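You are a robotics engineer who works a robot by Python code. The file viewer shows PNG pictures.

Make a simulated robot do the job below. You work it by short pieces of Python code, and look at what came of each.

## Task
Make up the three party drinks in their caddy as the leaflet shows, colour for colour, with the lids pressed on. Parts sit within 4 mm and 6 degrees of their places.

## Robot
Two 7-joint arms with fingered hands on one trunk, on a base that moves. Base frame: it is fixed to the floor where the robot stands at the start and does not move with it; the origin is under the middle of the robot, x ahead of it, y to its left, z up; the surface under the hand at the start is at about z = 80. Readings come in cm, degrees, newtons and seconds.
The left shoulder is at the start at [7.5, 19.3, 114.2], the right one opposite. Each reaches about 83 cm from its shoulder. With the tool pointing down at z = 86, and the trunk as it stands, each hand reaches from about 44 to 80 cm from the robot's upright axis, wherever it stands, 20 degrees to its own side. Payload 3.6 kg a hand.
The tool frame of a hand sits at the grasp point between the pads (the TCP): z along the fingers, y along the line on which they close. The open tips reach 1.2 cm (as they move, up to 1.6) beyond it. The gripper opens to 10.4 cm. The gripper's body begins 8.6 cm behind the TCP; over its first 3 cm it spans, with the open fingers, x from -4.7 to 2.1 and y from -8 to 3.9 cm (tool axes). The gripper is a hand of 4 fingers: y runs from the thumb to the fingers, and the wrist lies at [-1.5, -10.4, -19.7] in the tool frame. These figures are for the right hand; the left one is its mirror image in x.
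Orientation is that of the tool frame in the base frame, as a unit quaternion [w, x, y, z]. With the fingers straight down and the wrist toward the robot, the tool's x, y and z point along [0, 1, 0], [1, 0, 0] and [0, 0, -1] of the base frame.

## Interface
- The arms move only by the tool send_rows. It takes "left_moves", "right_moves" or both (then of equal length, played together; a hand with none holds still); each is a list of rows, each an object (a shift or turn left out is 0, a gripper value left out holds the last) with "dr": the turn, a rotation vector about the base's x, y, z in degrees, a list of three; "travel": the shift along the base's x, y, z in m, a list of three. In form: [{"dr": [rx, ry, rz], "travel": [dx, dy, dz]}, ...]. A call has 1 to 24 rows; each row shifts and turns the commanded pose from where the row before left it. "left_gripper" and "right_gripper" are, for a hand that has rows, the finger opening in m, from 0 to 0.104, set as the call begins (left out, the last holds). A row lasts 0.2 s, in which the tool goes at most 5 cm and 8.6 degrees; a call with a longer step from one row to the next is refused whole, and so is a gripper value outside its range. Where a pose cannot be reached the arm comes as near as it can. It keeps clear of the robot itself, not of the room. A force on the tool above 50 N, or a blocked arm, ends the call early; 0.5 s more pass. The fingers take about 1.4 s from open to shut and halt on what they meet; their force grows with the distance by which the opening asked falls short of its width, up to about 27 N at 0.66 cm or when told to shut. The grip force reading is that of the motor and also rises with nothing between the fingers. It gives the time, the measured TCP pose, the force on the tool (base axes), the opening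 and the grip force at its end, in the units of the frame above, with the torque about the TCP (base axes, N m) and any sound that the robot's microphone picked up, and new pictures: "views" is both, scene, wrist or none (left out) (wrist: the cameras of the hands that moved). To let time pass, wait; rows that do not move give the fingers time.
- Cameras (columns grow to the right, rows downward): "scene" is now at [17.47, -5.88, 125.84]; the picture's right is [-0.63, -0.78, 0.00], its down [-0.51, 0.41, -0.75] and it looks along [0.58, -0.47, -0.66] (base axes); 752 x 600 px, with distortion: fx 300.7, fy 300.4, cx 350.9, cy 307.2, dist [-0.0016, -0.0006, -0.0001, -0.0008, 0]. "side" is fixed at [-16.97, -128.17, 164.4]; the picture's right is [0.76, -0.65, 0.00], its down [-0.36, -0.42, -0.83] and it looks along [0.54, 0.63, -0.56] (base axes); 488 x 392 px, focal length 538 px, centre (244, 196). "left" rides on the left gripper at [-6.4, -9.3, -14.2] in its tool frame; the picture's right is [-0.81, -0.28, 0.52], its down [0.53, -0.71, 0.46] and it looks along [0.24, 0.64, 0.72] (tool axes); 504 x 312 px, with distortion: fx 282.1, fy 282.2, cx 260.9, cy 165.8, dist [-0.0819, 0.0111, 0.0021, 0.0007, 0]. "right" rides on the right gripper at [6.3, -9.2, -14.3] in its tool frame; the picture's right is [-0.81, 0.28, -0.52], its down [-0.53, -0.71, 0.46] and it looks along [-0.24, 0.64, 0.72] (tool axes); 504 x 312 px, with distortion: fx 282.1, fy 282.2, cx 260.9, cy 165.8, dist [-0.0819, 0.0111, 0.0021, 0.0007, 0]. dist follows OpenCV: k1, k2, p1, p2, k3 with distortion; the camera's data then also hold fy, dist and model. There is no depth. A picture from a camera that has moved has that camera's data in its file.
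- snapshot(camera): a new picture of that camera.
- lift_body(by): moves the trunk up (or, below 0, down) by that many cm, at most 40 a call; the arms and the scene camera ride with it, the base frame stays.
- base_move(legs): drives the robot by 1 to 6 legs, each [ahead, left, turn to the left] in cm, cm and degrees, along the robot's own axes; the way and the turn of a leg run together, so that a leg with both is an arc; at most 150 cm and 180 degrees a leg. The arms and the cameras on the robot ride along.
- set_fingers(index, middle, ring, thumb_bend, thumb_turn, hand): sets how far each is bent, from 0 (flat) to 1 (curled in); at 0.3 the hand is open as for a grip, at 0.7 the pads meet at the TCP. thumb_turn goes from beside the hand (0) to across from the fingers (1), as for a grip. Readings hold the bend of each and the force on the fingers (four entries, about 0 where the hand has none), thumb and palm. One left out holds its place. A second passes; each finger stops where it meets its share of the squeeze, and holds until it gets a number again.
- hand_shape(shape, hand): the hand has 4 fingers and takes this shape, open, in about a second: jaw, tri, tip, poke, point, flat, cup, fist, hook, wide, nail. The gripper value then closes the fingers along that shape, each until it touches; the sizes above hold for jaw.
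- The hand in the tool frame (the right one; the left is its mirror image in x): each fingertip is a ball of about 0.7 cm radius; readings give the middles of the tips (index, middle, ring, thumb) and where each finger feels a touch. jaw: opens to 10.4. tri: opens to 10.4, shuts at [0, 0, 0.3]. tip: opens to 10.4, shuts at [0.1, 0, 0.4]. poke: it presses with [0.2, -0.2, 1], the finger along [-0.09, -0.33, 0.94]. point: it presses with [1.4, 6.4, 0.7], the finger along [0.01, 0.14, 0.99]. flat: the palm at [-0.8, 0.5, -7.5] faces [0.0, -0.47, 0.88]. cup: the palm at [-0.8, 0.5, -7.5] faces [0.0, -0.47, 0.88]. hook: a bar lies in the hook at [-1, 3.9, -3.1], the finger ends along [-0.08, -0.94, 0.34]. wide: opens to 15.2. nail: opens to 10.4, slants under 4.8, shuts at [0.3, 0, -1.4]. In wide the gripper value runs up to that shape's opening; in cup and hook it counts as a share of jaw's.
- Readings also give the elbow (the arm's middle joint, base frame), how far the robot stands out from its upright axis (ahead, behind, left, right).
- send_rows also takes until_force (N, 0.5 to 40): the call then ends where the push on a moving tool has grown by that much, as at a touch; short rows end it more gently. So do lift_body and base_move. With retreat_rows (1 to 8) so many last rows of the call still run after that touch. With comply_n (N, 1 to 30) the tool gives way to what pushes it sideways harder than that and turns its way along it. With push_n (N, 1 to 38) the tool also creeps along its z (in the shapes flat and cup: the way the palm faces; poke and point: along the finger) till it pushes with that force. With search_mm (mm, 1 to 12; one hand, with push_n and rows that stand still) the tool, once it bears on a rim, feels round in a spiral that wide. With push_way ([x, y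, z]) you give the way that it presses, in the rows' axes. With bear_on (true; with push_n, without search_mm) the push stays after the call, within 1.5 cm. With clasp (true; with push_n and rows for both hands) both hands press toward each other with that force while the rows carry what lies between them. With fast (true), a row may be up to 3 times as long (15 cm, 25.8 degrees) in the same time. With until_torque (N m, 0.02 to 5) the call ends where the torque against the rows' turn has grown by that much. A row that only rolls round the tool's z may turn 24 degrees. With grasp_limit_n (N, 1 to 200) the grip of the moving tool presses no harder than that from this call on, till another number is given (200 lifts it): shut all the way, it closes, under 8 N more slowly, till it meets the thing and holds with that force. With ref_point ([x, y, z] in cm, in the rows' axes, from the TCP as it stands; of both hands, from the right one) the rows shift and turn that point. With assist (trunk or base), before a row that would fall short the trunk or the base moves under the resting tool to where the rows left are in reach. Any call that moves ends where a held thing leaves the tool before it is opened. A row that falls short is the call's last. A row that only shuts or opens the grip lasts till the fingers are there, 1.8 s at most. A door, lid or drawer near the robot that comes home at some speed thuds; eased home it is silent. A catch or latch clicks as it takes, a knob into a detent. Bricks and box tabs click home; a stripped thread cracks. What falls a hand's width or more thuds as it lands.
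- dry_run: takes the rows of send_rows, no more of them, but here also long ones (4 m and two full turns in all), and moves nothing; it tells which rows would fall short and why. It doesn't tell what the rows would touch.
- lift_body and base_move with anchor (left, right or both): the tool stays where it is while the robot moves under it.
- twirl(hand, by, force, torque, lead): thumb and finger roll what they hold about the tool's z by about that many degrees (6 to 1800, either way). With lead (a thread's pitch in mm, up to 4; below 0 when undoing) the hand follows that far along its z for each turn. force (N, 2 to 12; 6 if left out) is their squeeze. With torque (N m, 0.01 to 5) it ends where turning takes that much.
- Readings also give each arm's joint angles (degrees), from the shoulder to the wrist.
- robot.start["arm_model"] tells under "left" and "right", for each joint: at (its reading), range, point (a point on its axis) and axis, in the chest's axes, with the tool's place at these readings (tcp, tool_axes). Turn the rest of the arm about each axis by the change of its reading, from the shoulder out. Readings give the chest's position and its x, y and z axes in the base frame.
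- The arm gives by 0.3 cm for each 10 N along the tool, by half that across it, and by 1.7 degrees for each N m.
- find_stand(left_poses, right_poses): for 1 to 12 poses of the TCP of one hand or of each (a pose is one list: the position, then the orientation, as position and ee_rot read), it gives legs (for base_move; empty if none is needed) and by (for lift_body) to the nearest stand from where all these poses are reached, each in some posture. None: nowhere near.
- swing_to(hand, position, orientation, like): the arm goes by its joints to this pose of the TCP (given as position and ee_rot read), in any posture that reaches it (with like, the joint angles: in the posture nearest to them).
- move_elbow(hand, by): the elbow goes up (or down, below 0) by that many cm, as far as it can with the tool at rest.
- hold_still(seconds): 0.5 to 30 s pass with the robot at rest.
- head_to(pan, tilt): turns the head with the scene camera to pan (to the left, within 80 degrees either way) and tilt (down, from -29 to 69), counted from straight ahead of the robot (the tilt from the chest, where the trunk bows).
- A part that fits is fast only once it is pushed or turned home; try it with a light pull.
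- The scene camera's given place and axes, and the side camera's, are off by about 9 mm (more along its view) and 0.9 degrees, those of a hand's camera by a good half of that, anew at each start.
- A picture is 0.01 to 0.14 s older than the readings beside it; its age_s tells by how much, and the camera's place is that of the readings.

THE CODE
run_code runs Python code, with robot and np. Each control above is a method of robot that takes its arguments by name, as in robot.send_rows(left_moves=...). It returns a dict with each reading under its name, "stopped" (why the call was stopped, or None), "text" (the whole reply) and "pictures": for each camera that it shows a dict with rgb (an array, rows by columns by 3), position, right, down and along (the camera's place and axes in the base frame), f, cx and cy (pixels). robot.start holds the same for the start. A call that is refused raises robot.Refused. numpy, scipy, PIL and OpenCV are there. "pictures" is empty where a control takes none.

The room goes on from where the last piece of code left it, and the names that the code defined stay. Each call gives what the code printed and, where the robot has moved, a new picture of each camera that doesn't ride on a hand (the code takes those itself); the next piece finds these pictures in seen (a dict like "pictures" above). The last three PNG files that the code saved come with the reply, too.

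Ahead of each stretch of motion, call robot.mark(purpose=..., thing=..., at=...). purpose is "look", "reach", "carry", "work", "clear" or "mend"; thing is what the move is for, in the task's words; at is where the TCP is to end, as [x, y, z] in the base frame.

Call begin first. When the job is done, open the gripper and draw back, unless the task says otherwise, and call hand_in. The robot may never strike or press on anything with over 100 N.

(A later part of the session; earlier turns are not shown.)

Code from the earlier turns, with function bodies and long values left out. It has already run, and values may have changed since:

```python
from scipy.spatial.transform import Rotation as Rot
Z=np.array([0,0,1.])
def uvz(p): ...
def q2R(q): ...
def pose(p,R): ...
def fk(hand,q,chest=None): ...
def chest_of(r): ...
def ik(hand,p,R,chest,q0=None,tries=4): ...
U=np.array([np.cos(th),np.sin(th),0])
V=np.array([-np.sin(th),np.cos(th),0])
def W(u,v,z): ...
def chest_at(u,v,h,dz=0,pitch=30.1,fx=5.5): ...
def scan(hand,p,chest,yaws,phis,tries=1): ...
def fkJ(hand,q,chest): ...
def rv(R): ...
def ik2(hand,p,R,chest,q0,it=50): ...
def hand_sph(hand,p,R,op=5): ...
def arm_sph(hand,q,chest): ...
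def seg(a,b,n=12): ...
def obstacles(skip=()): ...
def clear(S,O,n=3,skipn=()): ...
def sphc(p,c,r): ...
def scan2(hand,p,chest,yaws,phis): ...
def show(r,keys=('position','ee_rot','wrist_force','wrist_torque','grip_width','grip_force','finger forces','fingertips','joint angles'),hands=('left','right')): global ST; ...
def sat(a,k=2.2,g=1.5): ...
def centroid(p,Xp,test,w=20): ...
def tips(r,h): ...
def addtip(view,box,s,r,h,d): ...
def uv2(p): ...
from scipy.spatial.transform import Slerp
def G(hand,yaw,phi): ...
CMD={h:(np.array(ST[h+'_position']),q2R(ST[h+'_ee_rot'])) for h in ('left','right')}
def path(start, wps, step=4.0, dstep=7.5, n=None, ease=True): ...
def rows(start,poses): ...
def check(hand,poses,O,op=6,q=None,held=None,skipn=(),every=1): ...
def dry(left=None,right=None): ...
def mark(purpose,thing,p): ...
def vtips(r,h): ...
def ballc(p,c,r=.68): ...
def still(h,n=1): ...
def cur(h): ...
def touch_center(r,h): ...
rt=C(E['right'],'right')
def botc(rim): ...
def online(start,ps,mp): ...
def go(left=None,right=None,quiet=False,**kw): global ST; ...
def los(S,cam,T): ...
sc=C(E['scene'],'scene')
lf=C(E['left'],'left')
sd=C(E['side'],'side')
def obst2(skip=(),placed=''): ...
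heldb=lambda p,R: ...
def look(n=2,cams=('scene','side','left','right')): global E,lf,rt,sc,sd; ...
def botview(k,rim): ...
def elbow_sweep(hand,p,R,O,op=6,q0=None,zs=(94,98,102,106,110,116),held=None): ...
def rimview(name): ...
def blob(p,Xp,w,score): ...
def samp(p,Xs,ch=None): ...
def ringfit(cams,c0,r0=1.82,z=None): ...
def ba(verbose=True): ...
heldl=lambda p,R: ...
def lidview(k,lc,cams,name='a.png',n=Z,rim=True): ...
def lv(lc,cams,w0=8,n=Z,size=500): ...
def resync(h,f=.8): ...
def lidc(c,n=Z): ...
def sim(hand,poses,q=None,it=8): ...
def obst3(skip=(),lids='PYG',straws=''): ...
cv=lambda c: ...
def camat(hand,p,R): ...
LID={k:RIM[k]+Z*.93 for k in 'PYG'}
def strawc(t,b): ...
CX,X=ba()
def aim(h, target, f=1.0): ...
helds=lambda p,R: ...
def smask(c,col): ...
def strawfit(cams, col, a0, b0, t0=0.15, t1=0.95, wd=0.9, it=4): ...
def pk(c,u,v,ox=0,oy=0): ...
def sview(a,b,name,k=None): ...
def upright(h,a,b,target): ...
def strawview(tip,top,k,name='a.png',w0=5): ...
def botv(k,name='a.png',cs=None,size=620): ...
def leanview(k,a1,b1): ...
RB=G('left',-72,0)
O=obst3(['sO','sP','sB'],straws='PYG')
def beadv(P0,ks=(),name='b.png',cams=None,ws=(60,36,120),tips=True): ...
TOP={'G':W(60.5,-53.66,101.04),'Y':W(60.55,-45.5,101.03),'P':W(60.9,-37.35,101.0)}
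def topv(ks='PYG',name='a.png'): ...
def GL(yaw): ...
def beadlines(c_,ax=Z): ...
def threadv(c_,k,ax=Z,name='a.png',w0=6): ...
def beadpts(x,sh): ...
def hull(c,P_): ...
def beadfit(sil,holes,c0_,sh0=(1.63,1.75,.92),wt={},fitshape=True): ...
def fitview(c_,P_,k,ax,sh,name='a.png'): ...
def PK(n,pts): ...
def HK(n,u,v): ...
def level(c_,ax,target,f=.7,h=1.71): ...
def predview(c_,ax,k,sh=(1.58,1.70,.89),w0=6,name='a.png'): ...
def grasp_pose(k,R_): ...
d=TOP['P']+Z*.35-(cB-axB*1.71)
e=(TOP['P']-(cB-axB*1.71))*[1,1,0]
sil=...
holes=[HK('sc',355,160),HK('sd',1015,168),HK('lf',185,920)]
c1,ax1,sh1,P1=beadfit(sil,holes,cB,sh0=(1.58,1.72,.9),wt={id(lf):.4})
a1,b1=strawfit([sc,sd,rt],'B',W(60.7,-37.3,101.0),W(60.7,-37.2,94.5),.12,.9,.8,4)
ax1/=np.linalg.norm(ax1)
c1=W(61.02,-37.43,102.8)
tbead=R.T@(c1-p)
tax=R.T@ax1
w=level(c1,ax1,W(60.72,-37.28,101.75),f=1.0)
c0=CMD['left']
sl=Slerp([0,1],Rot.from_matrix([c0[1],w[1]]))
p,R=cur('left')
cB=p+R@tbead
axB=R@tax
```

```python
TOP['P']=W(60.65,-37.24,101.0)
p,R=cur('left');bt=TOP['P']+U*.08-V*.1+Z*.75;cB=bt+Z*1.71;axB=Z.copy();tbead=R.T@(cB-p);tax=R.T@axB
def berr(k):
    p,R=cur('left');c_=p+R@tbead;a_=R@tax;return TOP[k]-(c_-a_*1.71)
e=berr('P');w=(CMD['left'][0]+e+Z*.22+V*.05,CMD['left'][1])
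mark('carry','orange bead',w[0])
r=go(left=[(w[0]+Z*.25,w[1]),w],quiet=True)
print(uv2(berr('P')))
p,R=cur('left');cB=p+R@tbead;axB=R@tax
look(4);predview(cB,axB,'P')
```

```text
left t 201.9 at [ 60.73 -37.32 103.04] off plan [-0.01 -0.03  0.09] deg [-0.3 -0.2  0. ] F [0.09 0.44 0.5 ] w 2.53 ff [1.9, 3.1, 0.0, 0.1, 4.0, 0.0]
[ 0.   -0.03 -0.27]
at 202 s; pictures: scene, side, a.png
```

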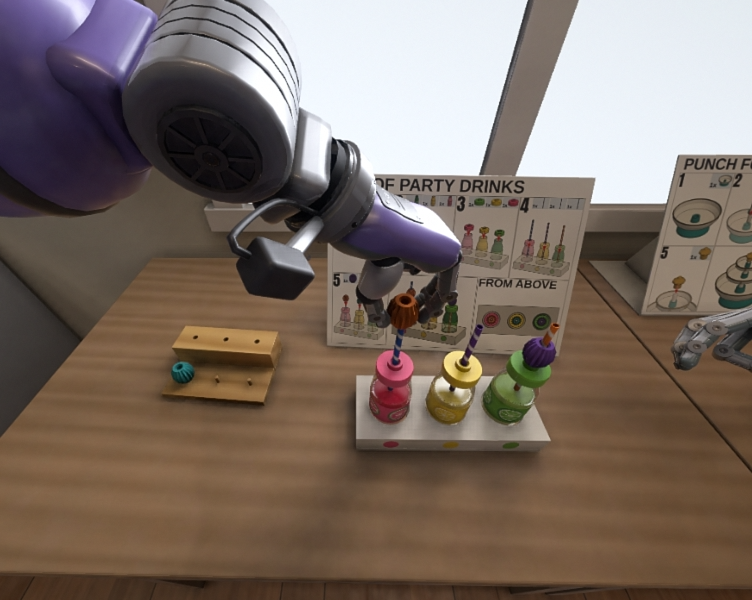

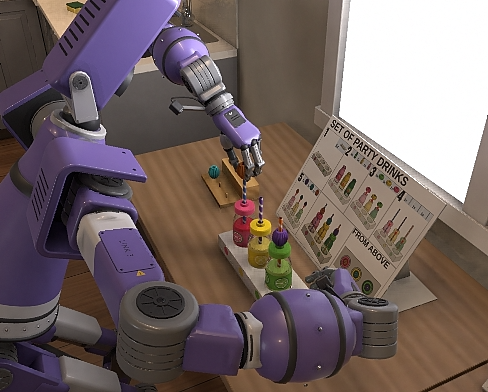

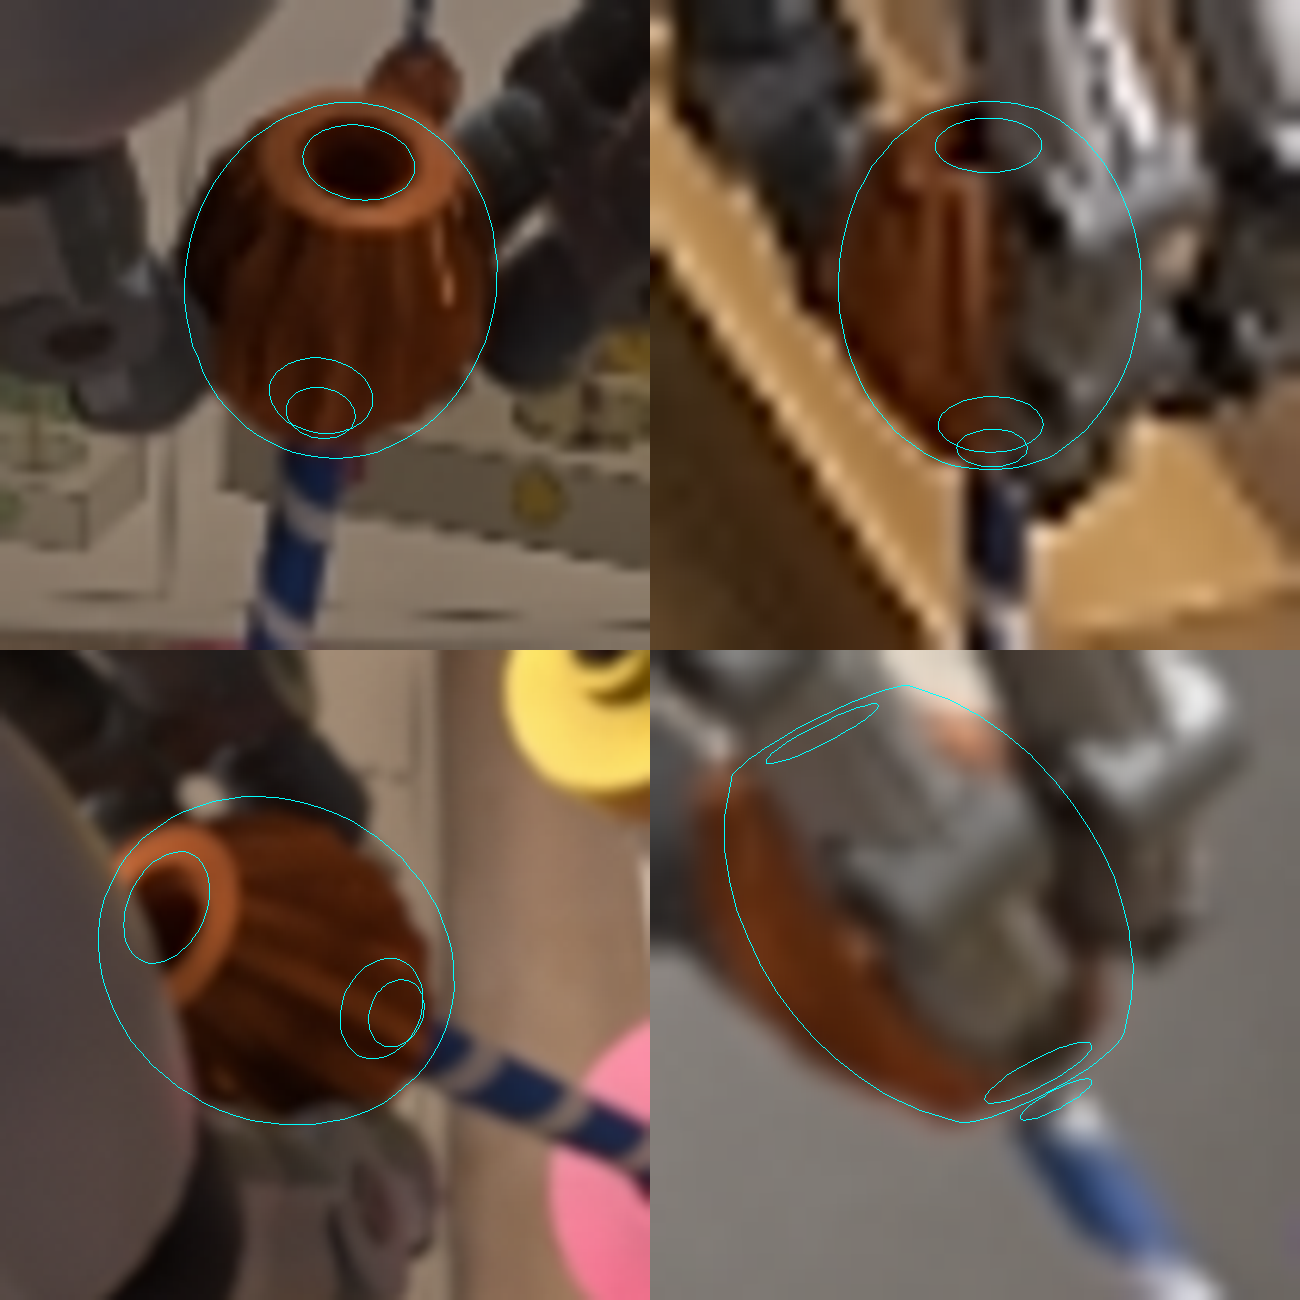

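```python
w=(CMD['left'][0]+U*.04+V*.02,CMD['left'][1])
mark('carry','orange bead',w[0]-Z*2.6)
r=go(left=[(w[0]-Z*z,w[1]) for z in (.15,.3,.45,.6,.8,1.05,1.4,1.8,2.2,2.6)],until_force=1.2)
print(uv2(berr('P')))
p,R=cur('left');cB=p+R@tbead;axB=R@tax
look(3);predview(cB,axB,'P',w0=7.5)
```

```text
left t 204.4 at [ 60.74 -37.49 100.53] off plan [-0.04 -0.23  0.18] deg [-0.3 -0.2 -0.1] F [-1.09 -0.2   0.9 ] w 2.53 ff [1.7, 3.0, 0.0, 0.0, 4.1, 0.0]
   tips [[-0.77, 1.83, 0.37], [1.0, 1.8, 0.36], [2.48, -0.49, -6.39], [0.01, -2.09, 0.24]] touch [[-0.48, 1.37, 0.2], [0.65, 1.37, 0.22], None, [0.02, -1.62, 0.21]] q [139.8, 33.7, -99.5, 125.2, 80.4, -45.6, 24.9] elb [ 52.5   1.8 122.9]
[-0.01  0.15  2.24]
at 204 s; pictures: scene, side, a.png
```

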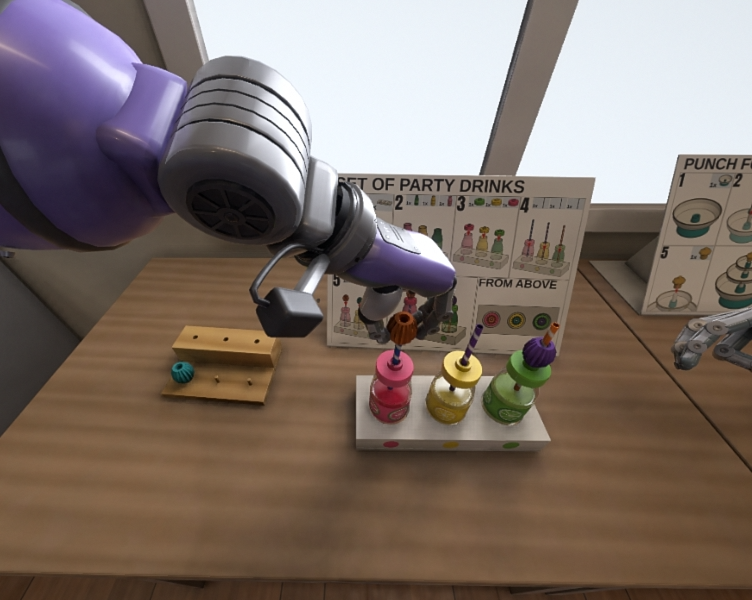

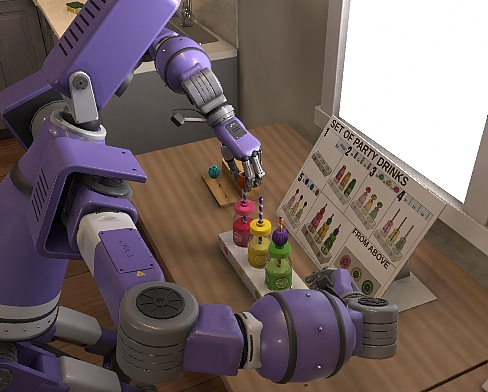

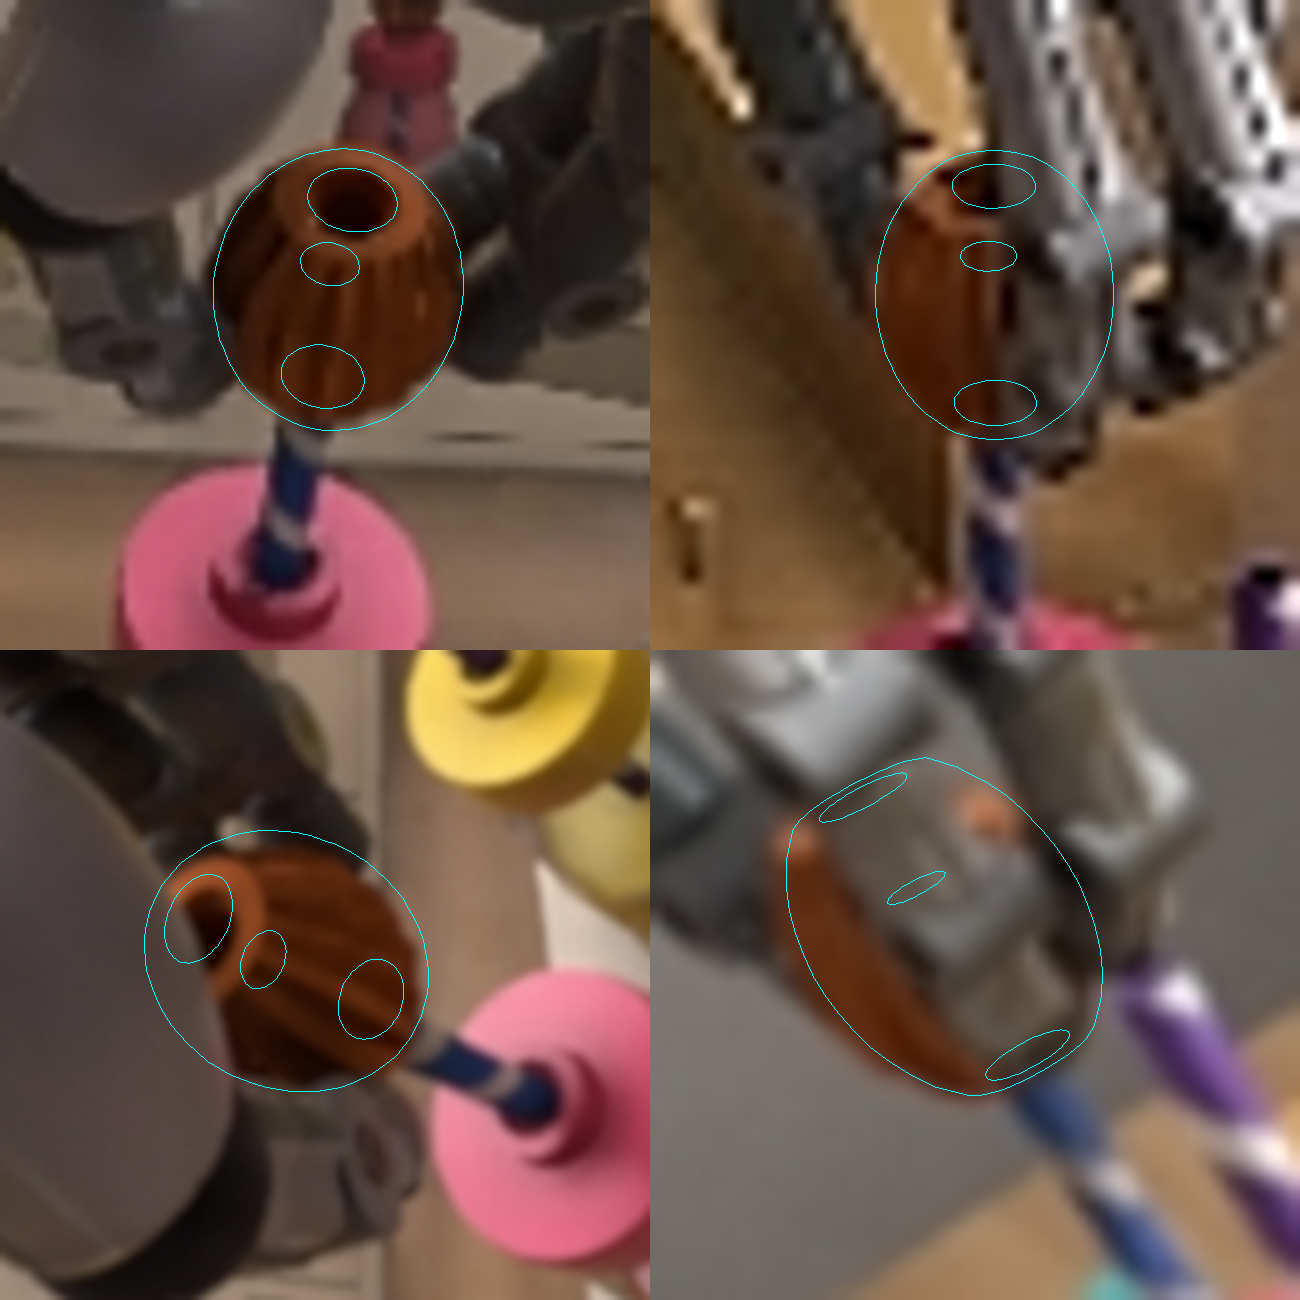

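```python
w=(CMD['left'][0]+V*.1,CMD['left'][1])
mark('carry','orange bead',w[0]-Z*4.2)
r=go(left=[(w[0]-Z*z,w[1]) for z in (.5,1,1.5,2,2.5,3,3.4,3.7,3.95,4.1)],until_force=1.5)
p,R=cur('left');cB=p+R@tbead;axB=R@tax;print(uv2(cB-axB*1.71),uv2(LID['P']))
look(3);predview(cB,axB,'P',w0=8.5)
```

```text
left t 206.7 at [ 60.88 -37.28  96.44] off plan [ 0.1  -0.11  0.19] deg [-0.3 -0.2 -0.1] F [-0.08  0.29  0.3 ] w 2.58 ff [1.9, 2.7, 0.0, 0.0, 3.8, 0.0]
   tips [[-0.9, 1.73, 0.29], [1.0, 1.8, 0.36], [2.48, -0.49, -6.39], [0.12, -2.19, 0.24]] touch [[-0.5, 1.3, 0.23], [0.7, 1.32, 0.17], None, [0.07, -1.61, 0.2]] q [134.5, 34.0, -102.0, 126.1, 71.8, -44.0, 27.7] elb [ 53.    2.2 119.8]
[ 60.79 -37.17  94.67] [ 60.68 -37.2   94.54]
at 207 s; pictures: scene, side, a.png
```

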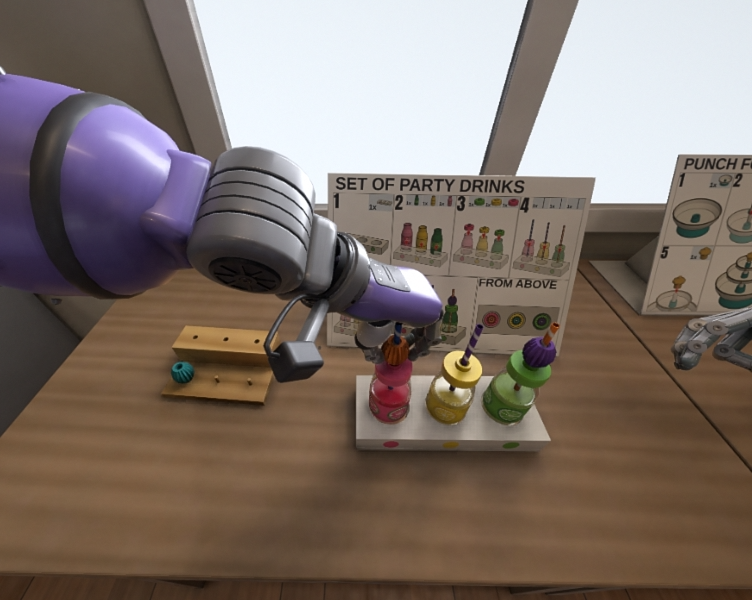

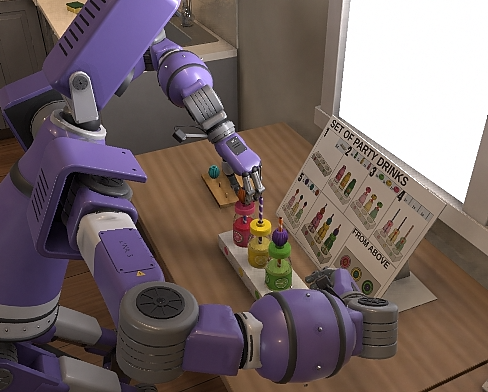

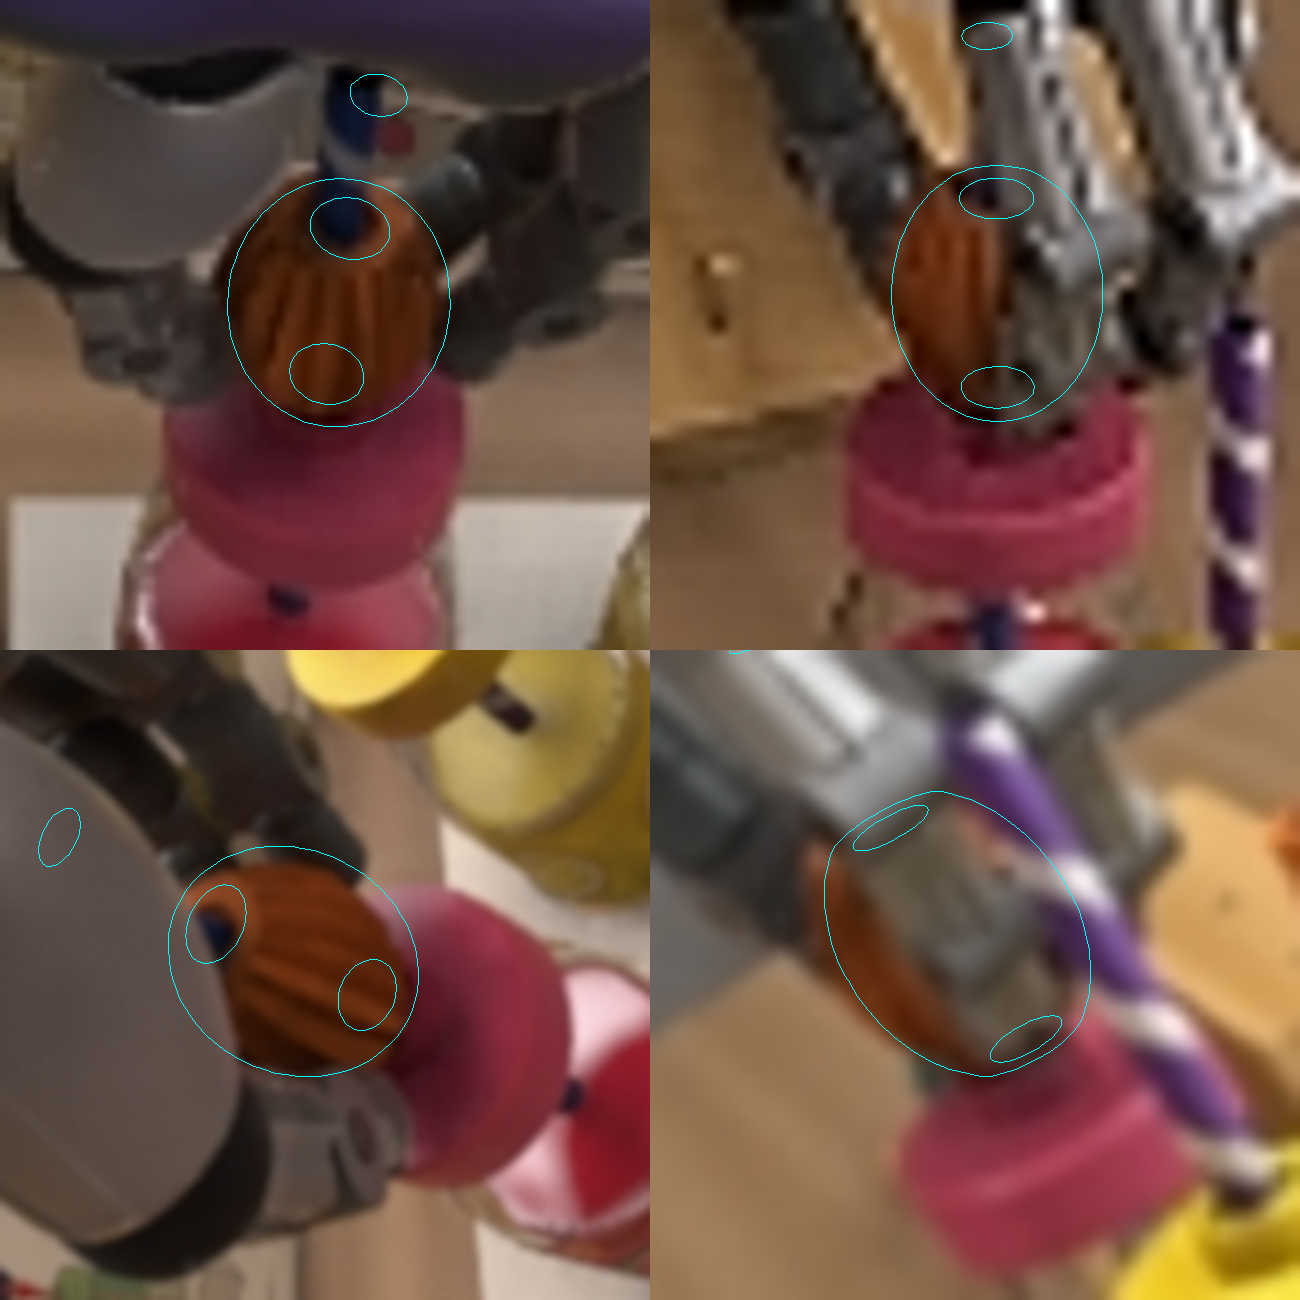

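```python
c0=CMD['left'];w=(c0[0]-V*.1-Z*.17-U*.05,c0[1])
mark('carry','orange bead',w[0])
r=go(left=[w],quiet=True)
c0=CMD['left']
mark('clear','orange bead',c0[0]+Z*8)
r=go(left=still('left',2),left_gripper=.041)
RT_=GL(-79)
gp=grasp_pose('bT',RT_)
ps=path(c0,[(c0[0]+Z*3,c0[1]),(c0[0]+Z*7.2,c0[1]),(W(61.6,-31,104.6),RB),(W(65,-11,98),RT_),(gp+Z*7,RT_),(gp+Z*3.4,RT_)])
print(len(ps));check('left',ps+[(gp,RT_)],O,op=4.1,every=2)
dry(left=ps+[(gp,RT_)])
```

```text
left t 207.4 at [ 60.79 -37.25  96.08] off plan [0.06 0.02 0.  ] deg [-0.3 -0.2 -0.1] F [-1.42 -0.5   1.3 ] w 2.58 ff [1.8, 2.6, 0.0, 0.1, 4.0, 0.0]
left t 208.9 at [ 60.85 -37.27  95.98] off plan [ 0.13 -0.01 -0.1 ] deg [-0.3 -0.2 -0.1] F [-0.25 -0.09  0.43] w 4.19 ff [0.0, 0.1, 0.0, 0.0, 0.0, 0.1]
   tips [[-0.86, 2.74, 0.26], [0.86, 2.69, 0.38], [2.5, -0.68, -5.59], [-0.08, -2.95, 0.19]] touch None q [134.0, 33.8, -102.2, 126.2, 70.9, -44.0, 28.1] elb [ 53.2   2.2 119.8]
15
0 [ 60.7 -37.3  97.9] err 0.0 marg 18 [131, 34, -95, 126, 74, -50, 25] elb [ 53.3   2.5 118.6] [(1.5, 'stP', 't'), (2.6, 'nkP', 't')]
2 [ 60.8 -36.4 103.9] err 0.0 marg 22 [129, 35, -81, 122, 88, -61, 17] elb [ 53.1   2.8 118.6] [(2.1, 'stP', 'f'), (5.6, 'stY', 'f')]
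4 [ 62.  -28.4 104.5] err 0.0 marg 25 [123, 46, -73, 119, 101, -68, 1] elb [ 49.8   7.7 115.9] [(5.7, 'stP', 'f'), (10.2, 'nkP', 'f')]
6 [ 63.1 -21.2 102.8] err 0.0 marg 27 [116, 56, -68, 117, 106, -72, -15] elb [ 45.8  11.6 113.6] [(11.8, 'stP', 'f2'), (13.3, 'nkP', 'f')]
8 [ 64.3 -14.4  99.9] err 0.0 marg 32 [109, 64, -65, 112, 110, -74, -32] elb [ 42.1  14.  111.9] [(14.4, 'rack', 'f'), (17.8, 'stP', 'f2')]
10 [65.6 -8.5 96.2] err 0.0 marg 39 [102, 68, -63, 104, 112, -75, -47] elb [ 39.7  15.1 110.7] [(10.6, 'rack', 'f'), (17.8, 'table', 'f2')]
12 [66.7 -4.2 90.3] err 0.0 marg 42 [94, 69, -63, 97, 112, -72, -59] elb [ 38.7  15.4 109. ] [(4.7, 'rack', 'f'), (11.9, 'table', 'f2')]
14 [66.7 -4.2 86.4] err 0.0 marg 46 [88, 68, -62, 95, 110, -69, -62] elb [ 38.6  15.1 107.5] [(0.8, 'rack', 'f'), (8.0, 'table', 'f2')]
15 [66.7 -4.2 83. ] err 0.0 marg 49 [83, 67, -62, 93, 109, -66, -65] elb [ 38.7  14.7 106.1] [(0.2, 'rack', 'f2'), (4.6, 'table', 'f2')]
every row is in reach
left fingertips at the last pose, as now bent (base frame): [[62.0, -24.5, 82.7], [63.8, -24.7, 82.6], [65.7, -21.4, 88.6], [63.4, -19.0, 82.7]]
at 209 s; pictures: scene, side
```

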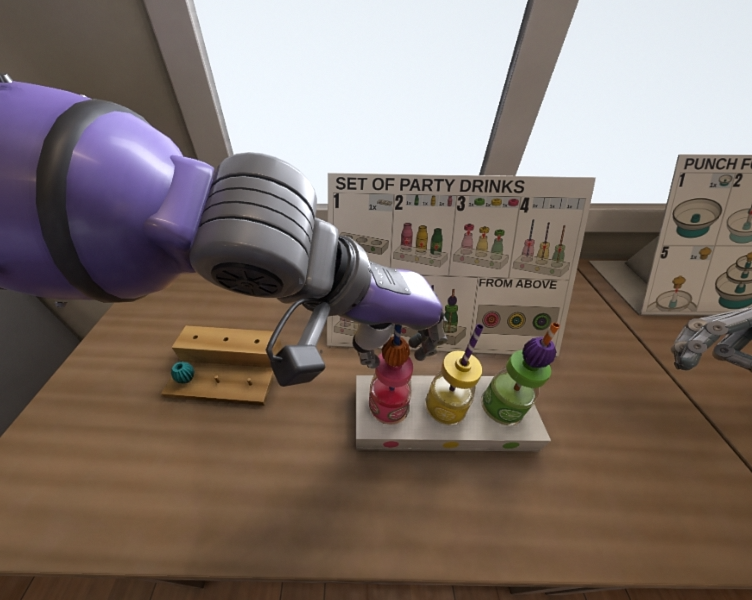

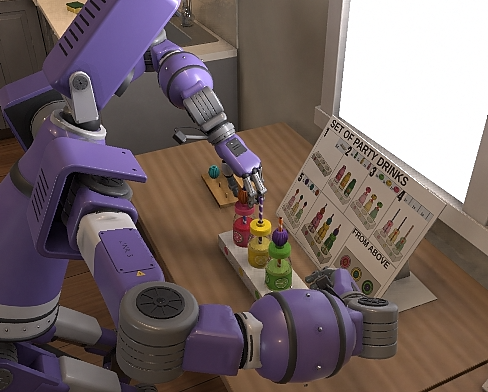

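```python
mark('reach','teal bead',gp)
r=go(left=ps)
look(3);beadv(X['bT'],[X['bT']])
p,R=cur('left');print(R.T@(X['bT']-p))
botv('P')
```

```text
left t 212.4 at [66.79 -4.2  86.28] off plan [ 0.11 -0.04 -0.09] deg [-0.2 -0.1  0.1] F [ 0.32 -0.02 -1.6 ] w 4.23 ff [0.0, 0.0, 0.1, 0.0, 0.0, 0.1]
   tips [[-0.86, 2.74, 0.26], [0.86, 2.69, 0.38], [2.5, -0.68, -5.59], [-0.08, -2.95, 0.19]] touch None q [115.7, 70.0, -98.3, 94.6, 122.4, -59.0, -68.2] elb [ 39.3  15.2 112.5]
[-0.0628547  -0.21260919  1.81889741]
at 212 s; pictures: scene, side, b.png, a.png
```

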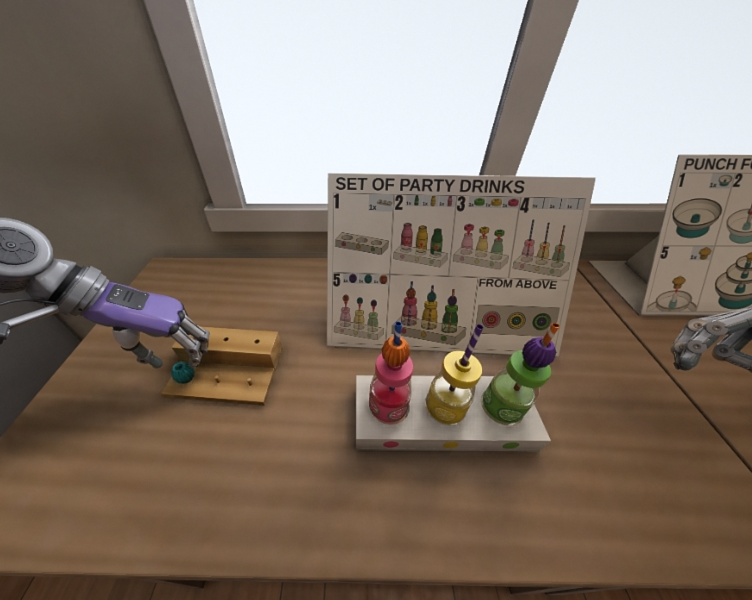

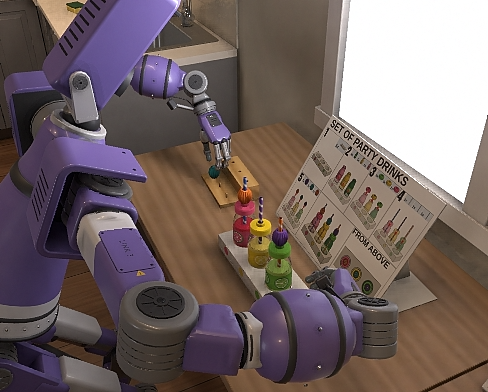

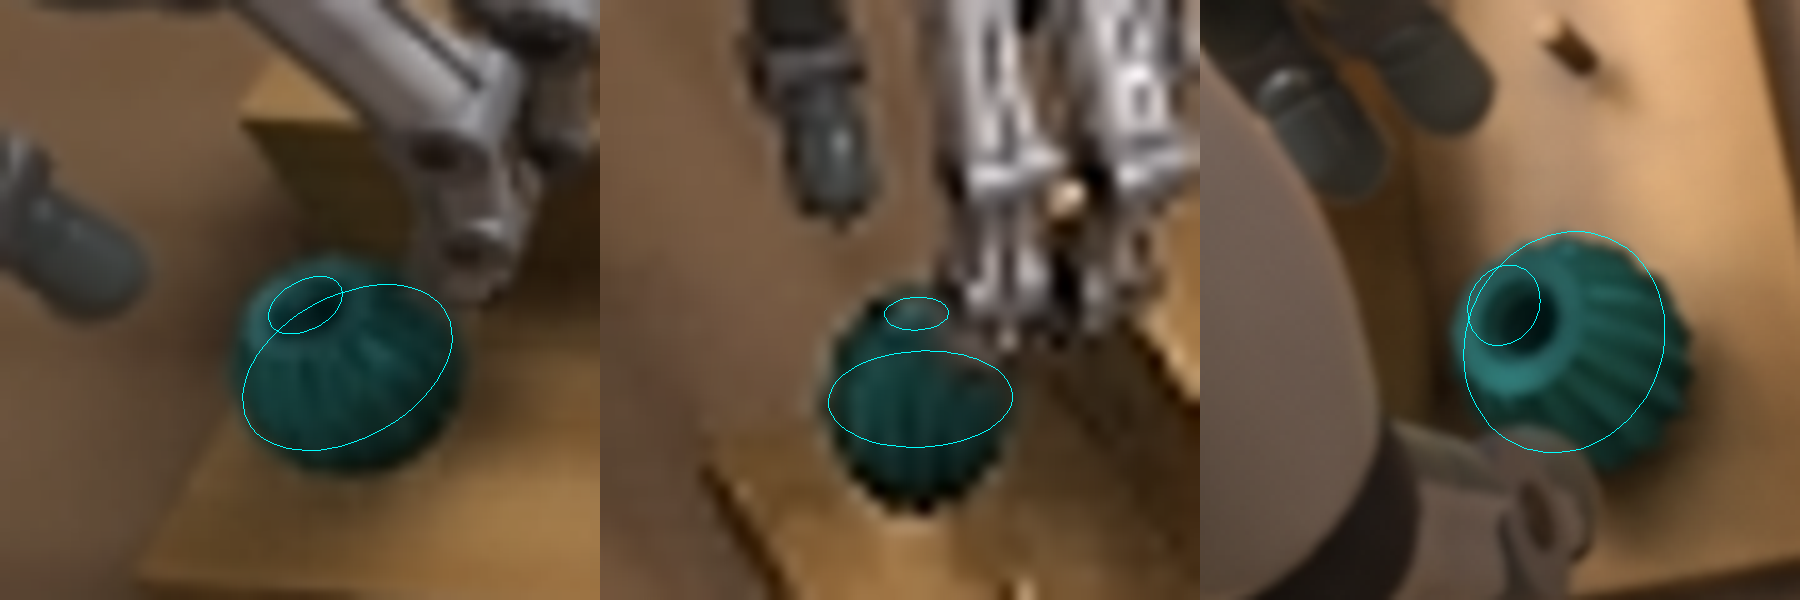

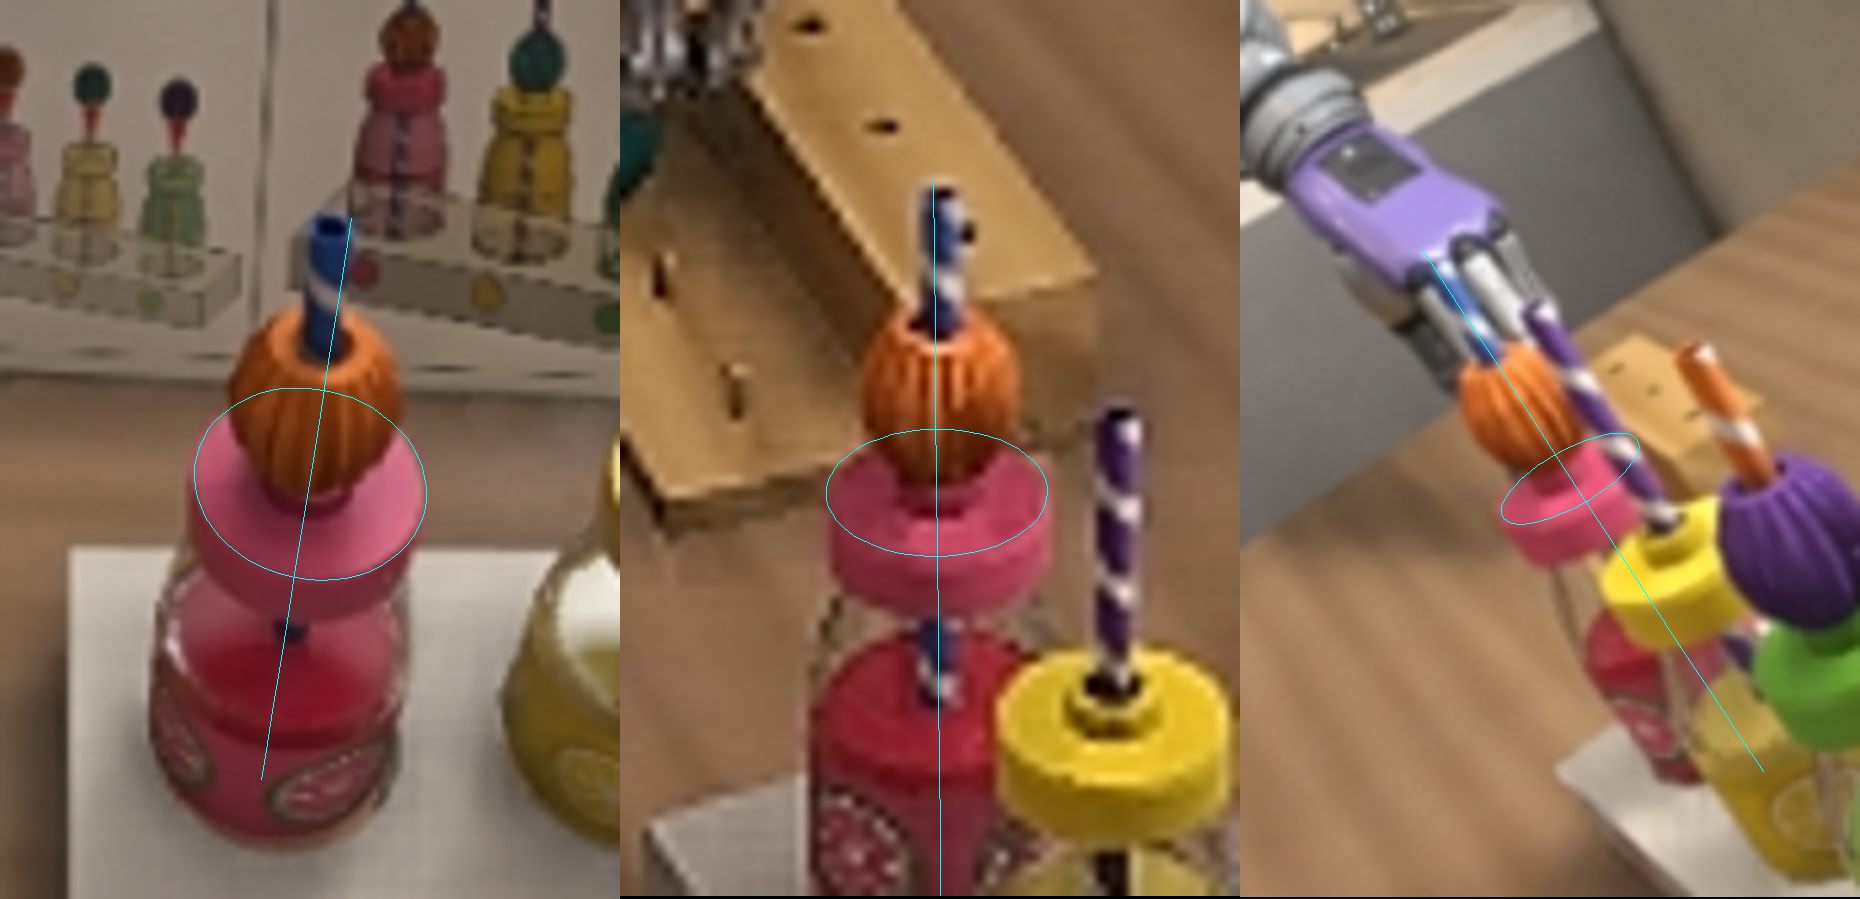

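```python
t=aim('left',gp-U*.1+V*.05,.7)
mark('reach','teal bead',gp)
r=go(left=[(t+Z*z,RT_) for z in (2.6,1.8,1.1,.5,.15,0)],left_gripper=.039,until_force=2)
p,R=cur('left');e=R.T@(X['bT']-Z*1.72-p);print(e)
if not r['stopped'] and abs(e[0])<.35 and max(r['left_finger forces'])<.8:
    r=go(left=still('left',3),left_gripper=0.0,grasp_limit_n=6)
look(3);beadv(X['bT']-Z,[X['bT']]);topv('Y')
```

```text
left t 214.3 at [66.49 -4.13 82.91] off plan [-0.02 -0.04 -0.12] deg [-0.2 -0.1  0.1] F [ 0.01 -0.41  0.2 ] w 4.08 ff [0.0, 0.0, 0.0, 0.0, 0.1, 0.1]
   tips [[-0.87, 2.63, 0.33], [0.86, 2.69, 0.38], [2.52, -0.65, -5.41], [-0.02, -2.84, 0.31]] touch None q [111.1, 69.1, -98.5, 93.2, 122.3, -55.5, -71.2] elb [ 39.8  14.8 111.1]
[ 0.22130829 -0.07708411  0.17002375]
left t 215.8 at [66.48 -4.13 82.91] off plan [-0.03 -0.04 -0.12] deg [-0.2 -0.1  0.1] F [-0.1  -0.36  0.  ] w 2.81 ff [1.6, 1.4, 0.1, 0.0, 2.4, 0.0]
   tips [[-0.92, 1.8, 0.4], [0.91, 1.86, 0.39], [2.46, -0.69, -5.72], [-0.02, -2.25, 0.25]] touch [[-0.56, 1.32, 0.27], [0.67, 1.41, 0.34], None, [-0.05, -1.7, 0.18]] q [111.2, 69.1, -98.5, 93.2, 122.3, -55.5, -71.2] elb [ 39.8  14.8 111.1]
at 216 s; pictures: scene, side, b.png, a.png
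```

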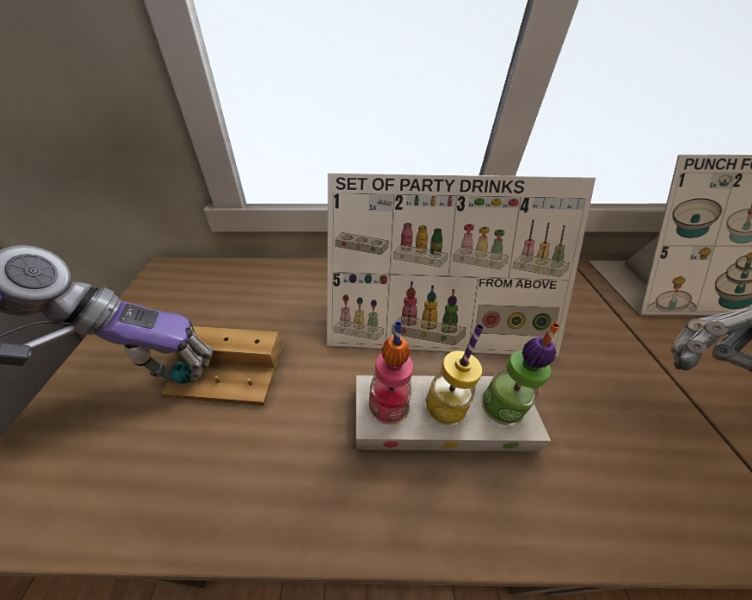

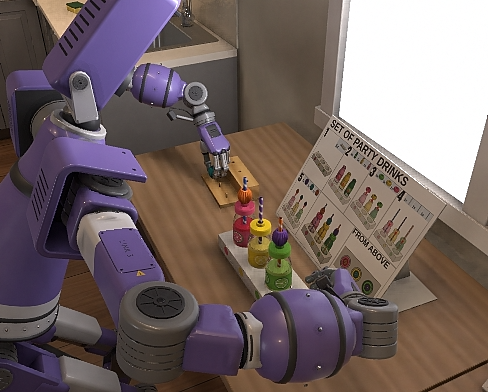

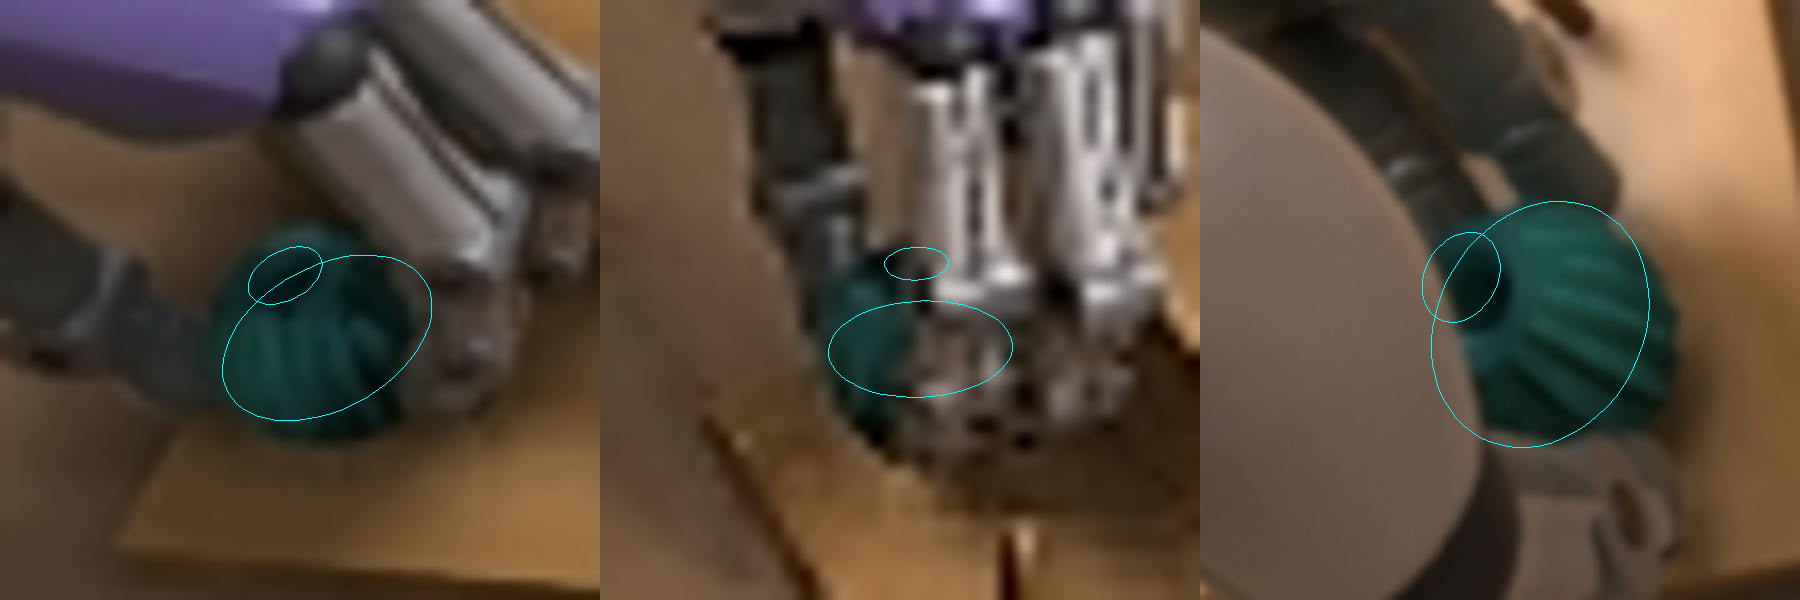

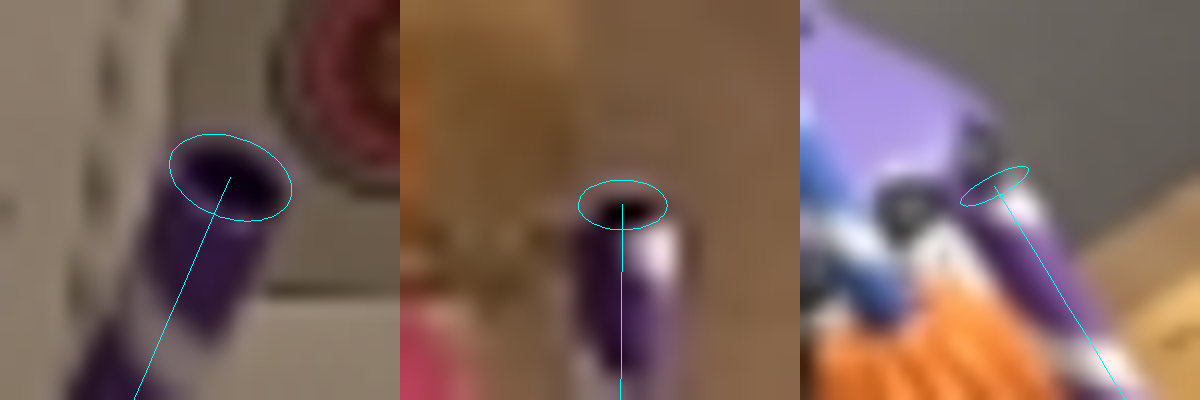

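```python
c0=CMD['left'];tbead=np.array([-.05,-.2,.2]);tax=np.array([0,0,-1.])
hvY=TOP['Y']+Z*(.75+1.71)-RB@tbead
ps=path(c0,[(c0[0]+Z*4,c0[1]),(W(64.5,-12,97),RB),(W(61.8,-30,105.5),RB),(hvY+Z*2.1+V*4,RB),(hvY+Z*1.1,RB)])
ps+=[(hvY+Z*.5,RB),(hvY+Z*.15,RB),(hvY,RB)]
print(len(ps))
mark('carry','teal bead',hvY)
r=go(left=ps)
p,R=cur('left');cB=p+R@tbead;axB=R@tax;print(uv2(berr('Y')))
look(4);predview(cB,axB,'Y')
```

```text
19
left t 219.9 at [ 60.78 -45.79 103.77] off plan [ 0.11 -0.15  0.08] deg [-0.3 -0.2 -0.1] F [0.13 0.66 0.4 ] w 2.61 ff [2.4, 2.6, 0.1, 0.1, 4.7, 0.1]
   tips [[-0.93, 1.66, 0.4], [0.91, 1.86, 0.39], [2.54, -0.45, -6.65], [-0.02, -2.25, 0.25]] touch [[-0.56, 1.3, 0.31], [0.69, 1.4, 0.31], None, [0.01, -1.64, 0.16]] q [141.9, 16.8, -95.4, 107.2, 97.5, -49.3, 20.7] elb [ 54.7  -6.4 124.9]
[-0.12  0.16 -0.83]
at 220 s; pictures: scene, side, a.png
```

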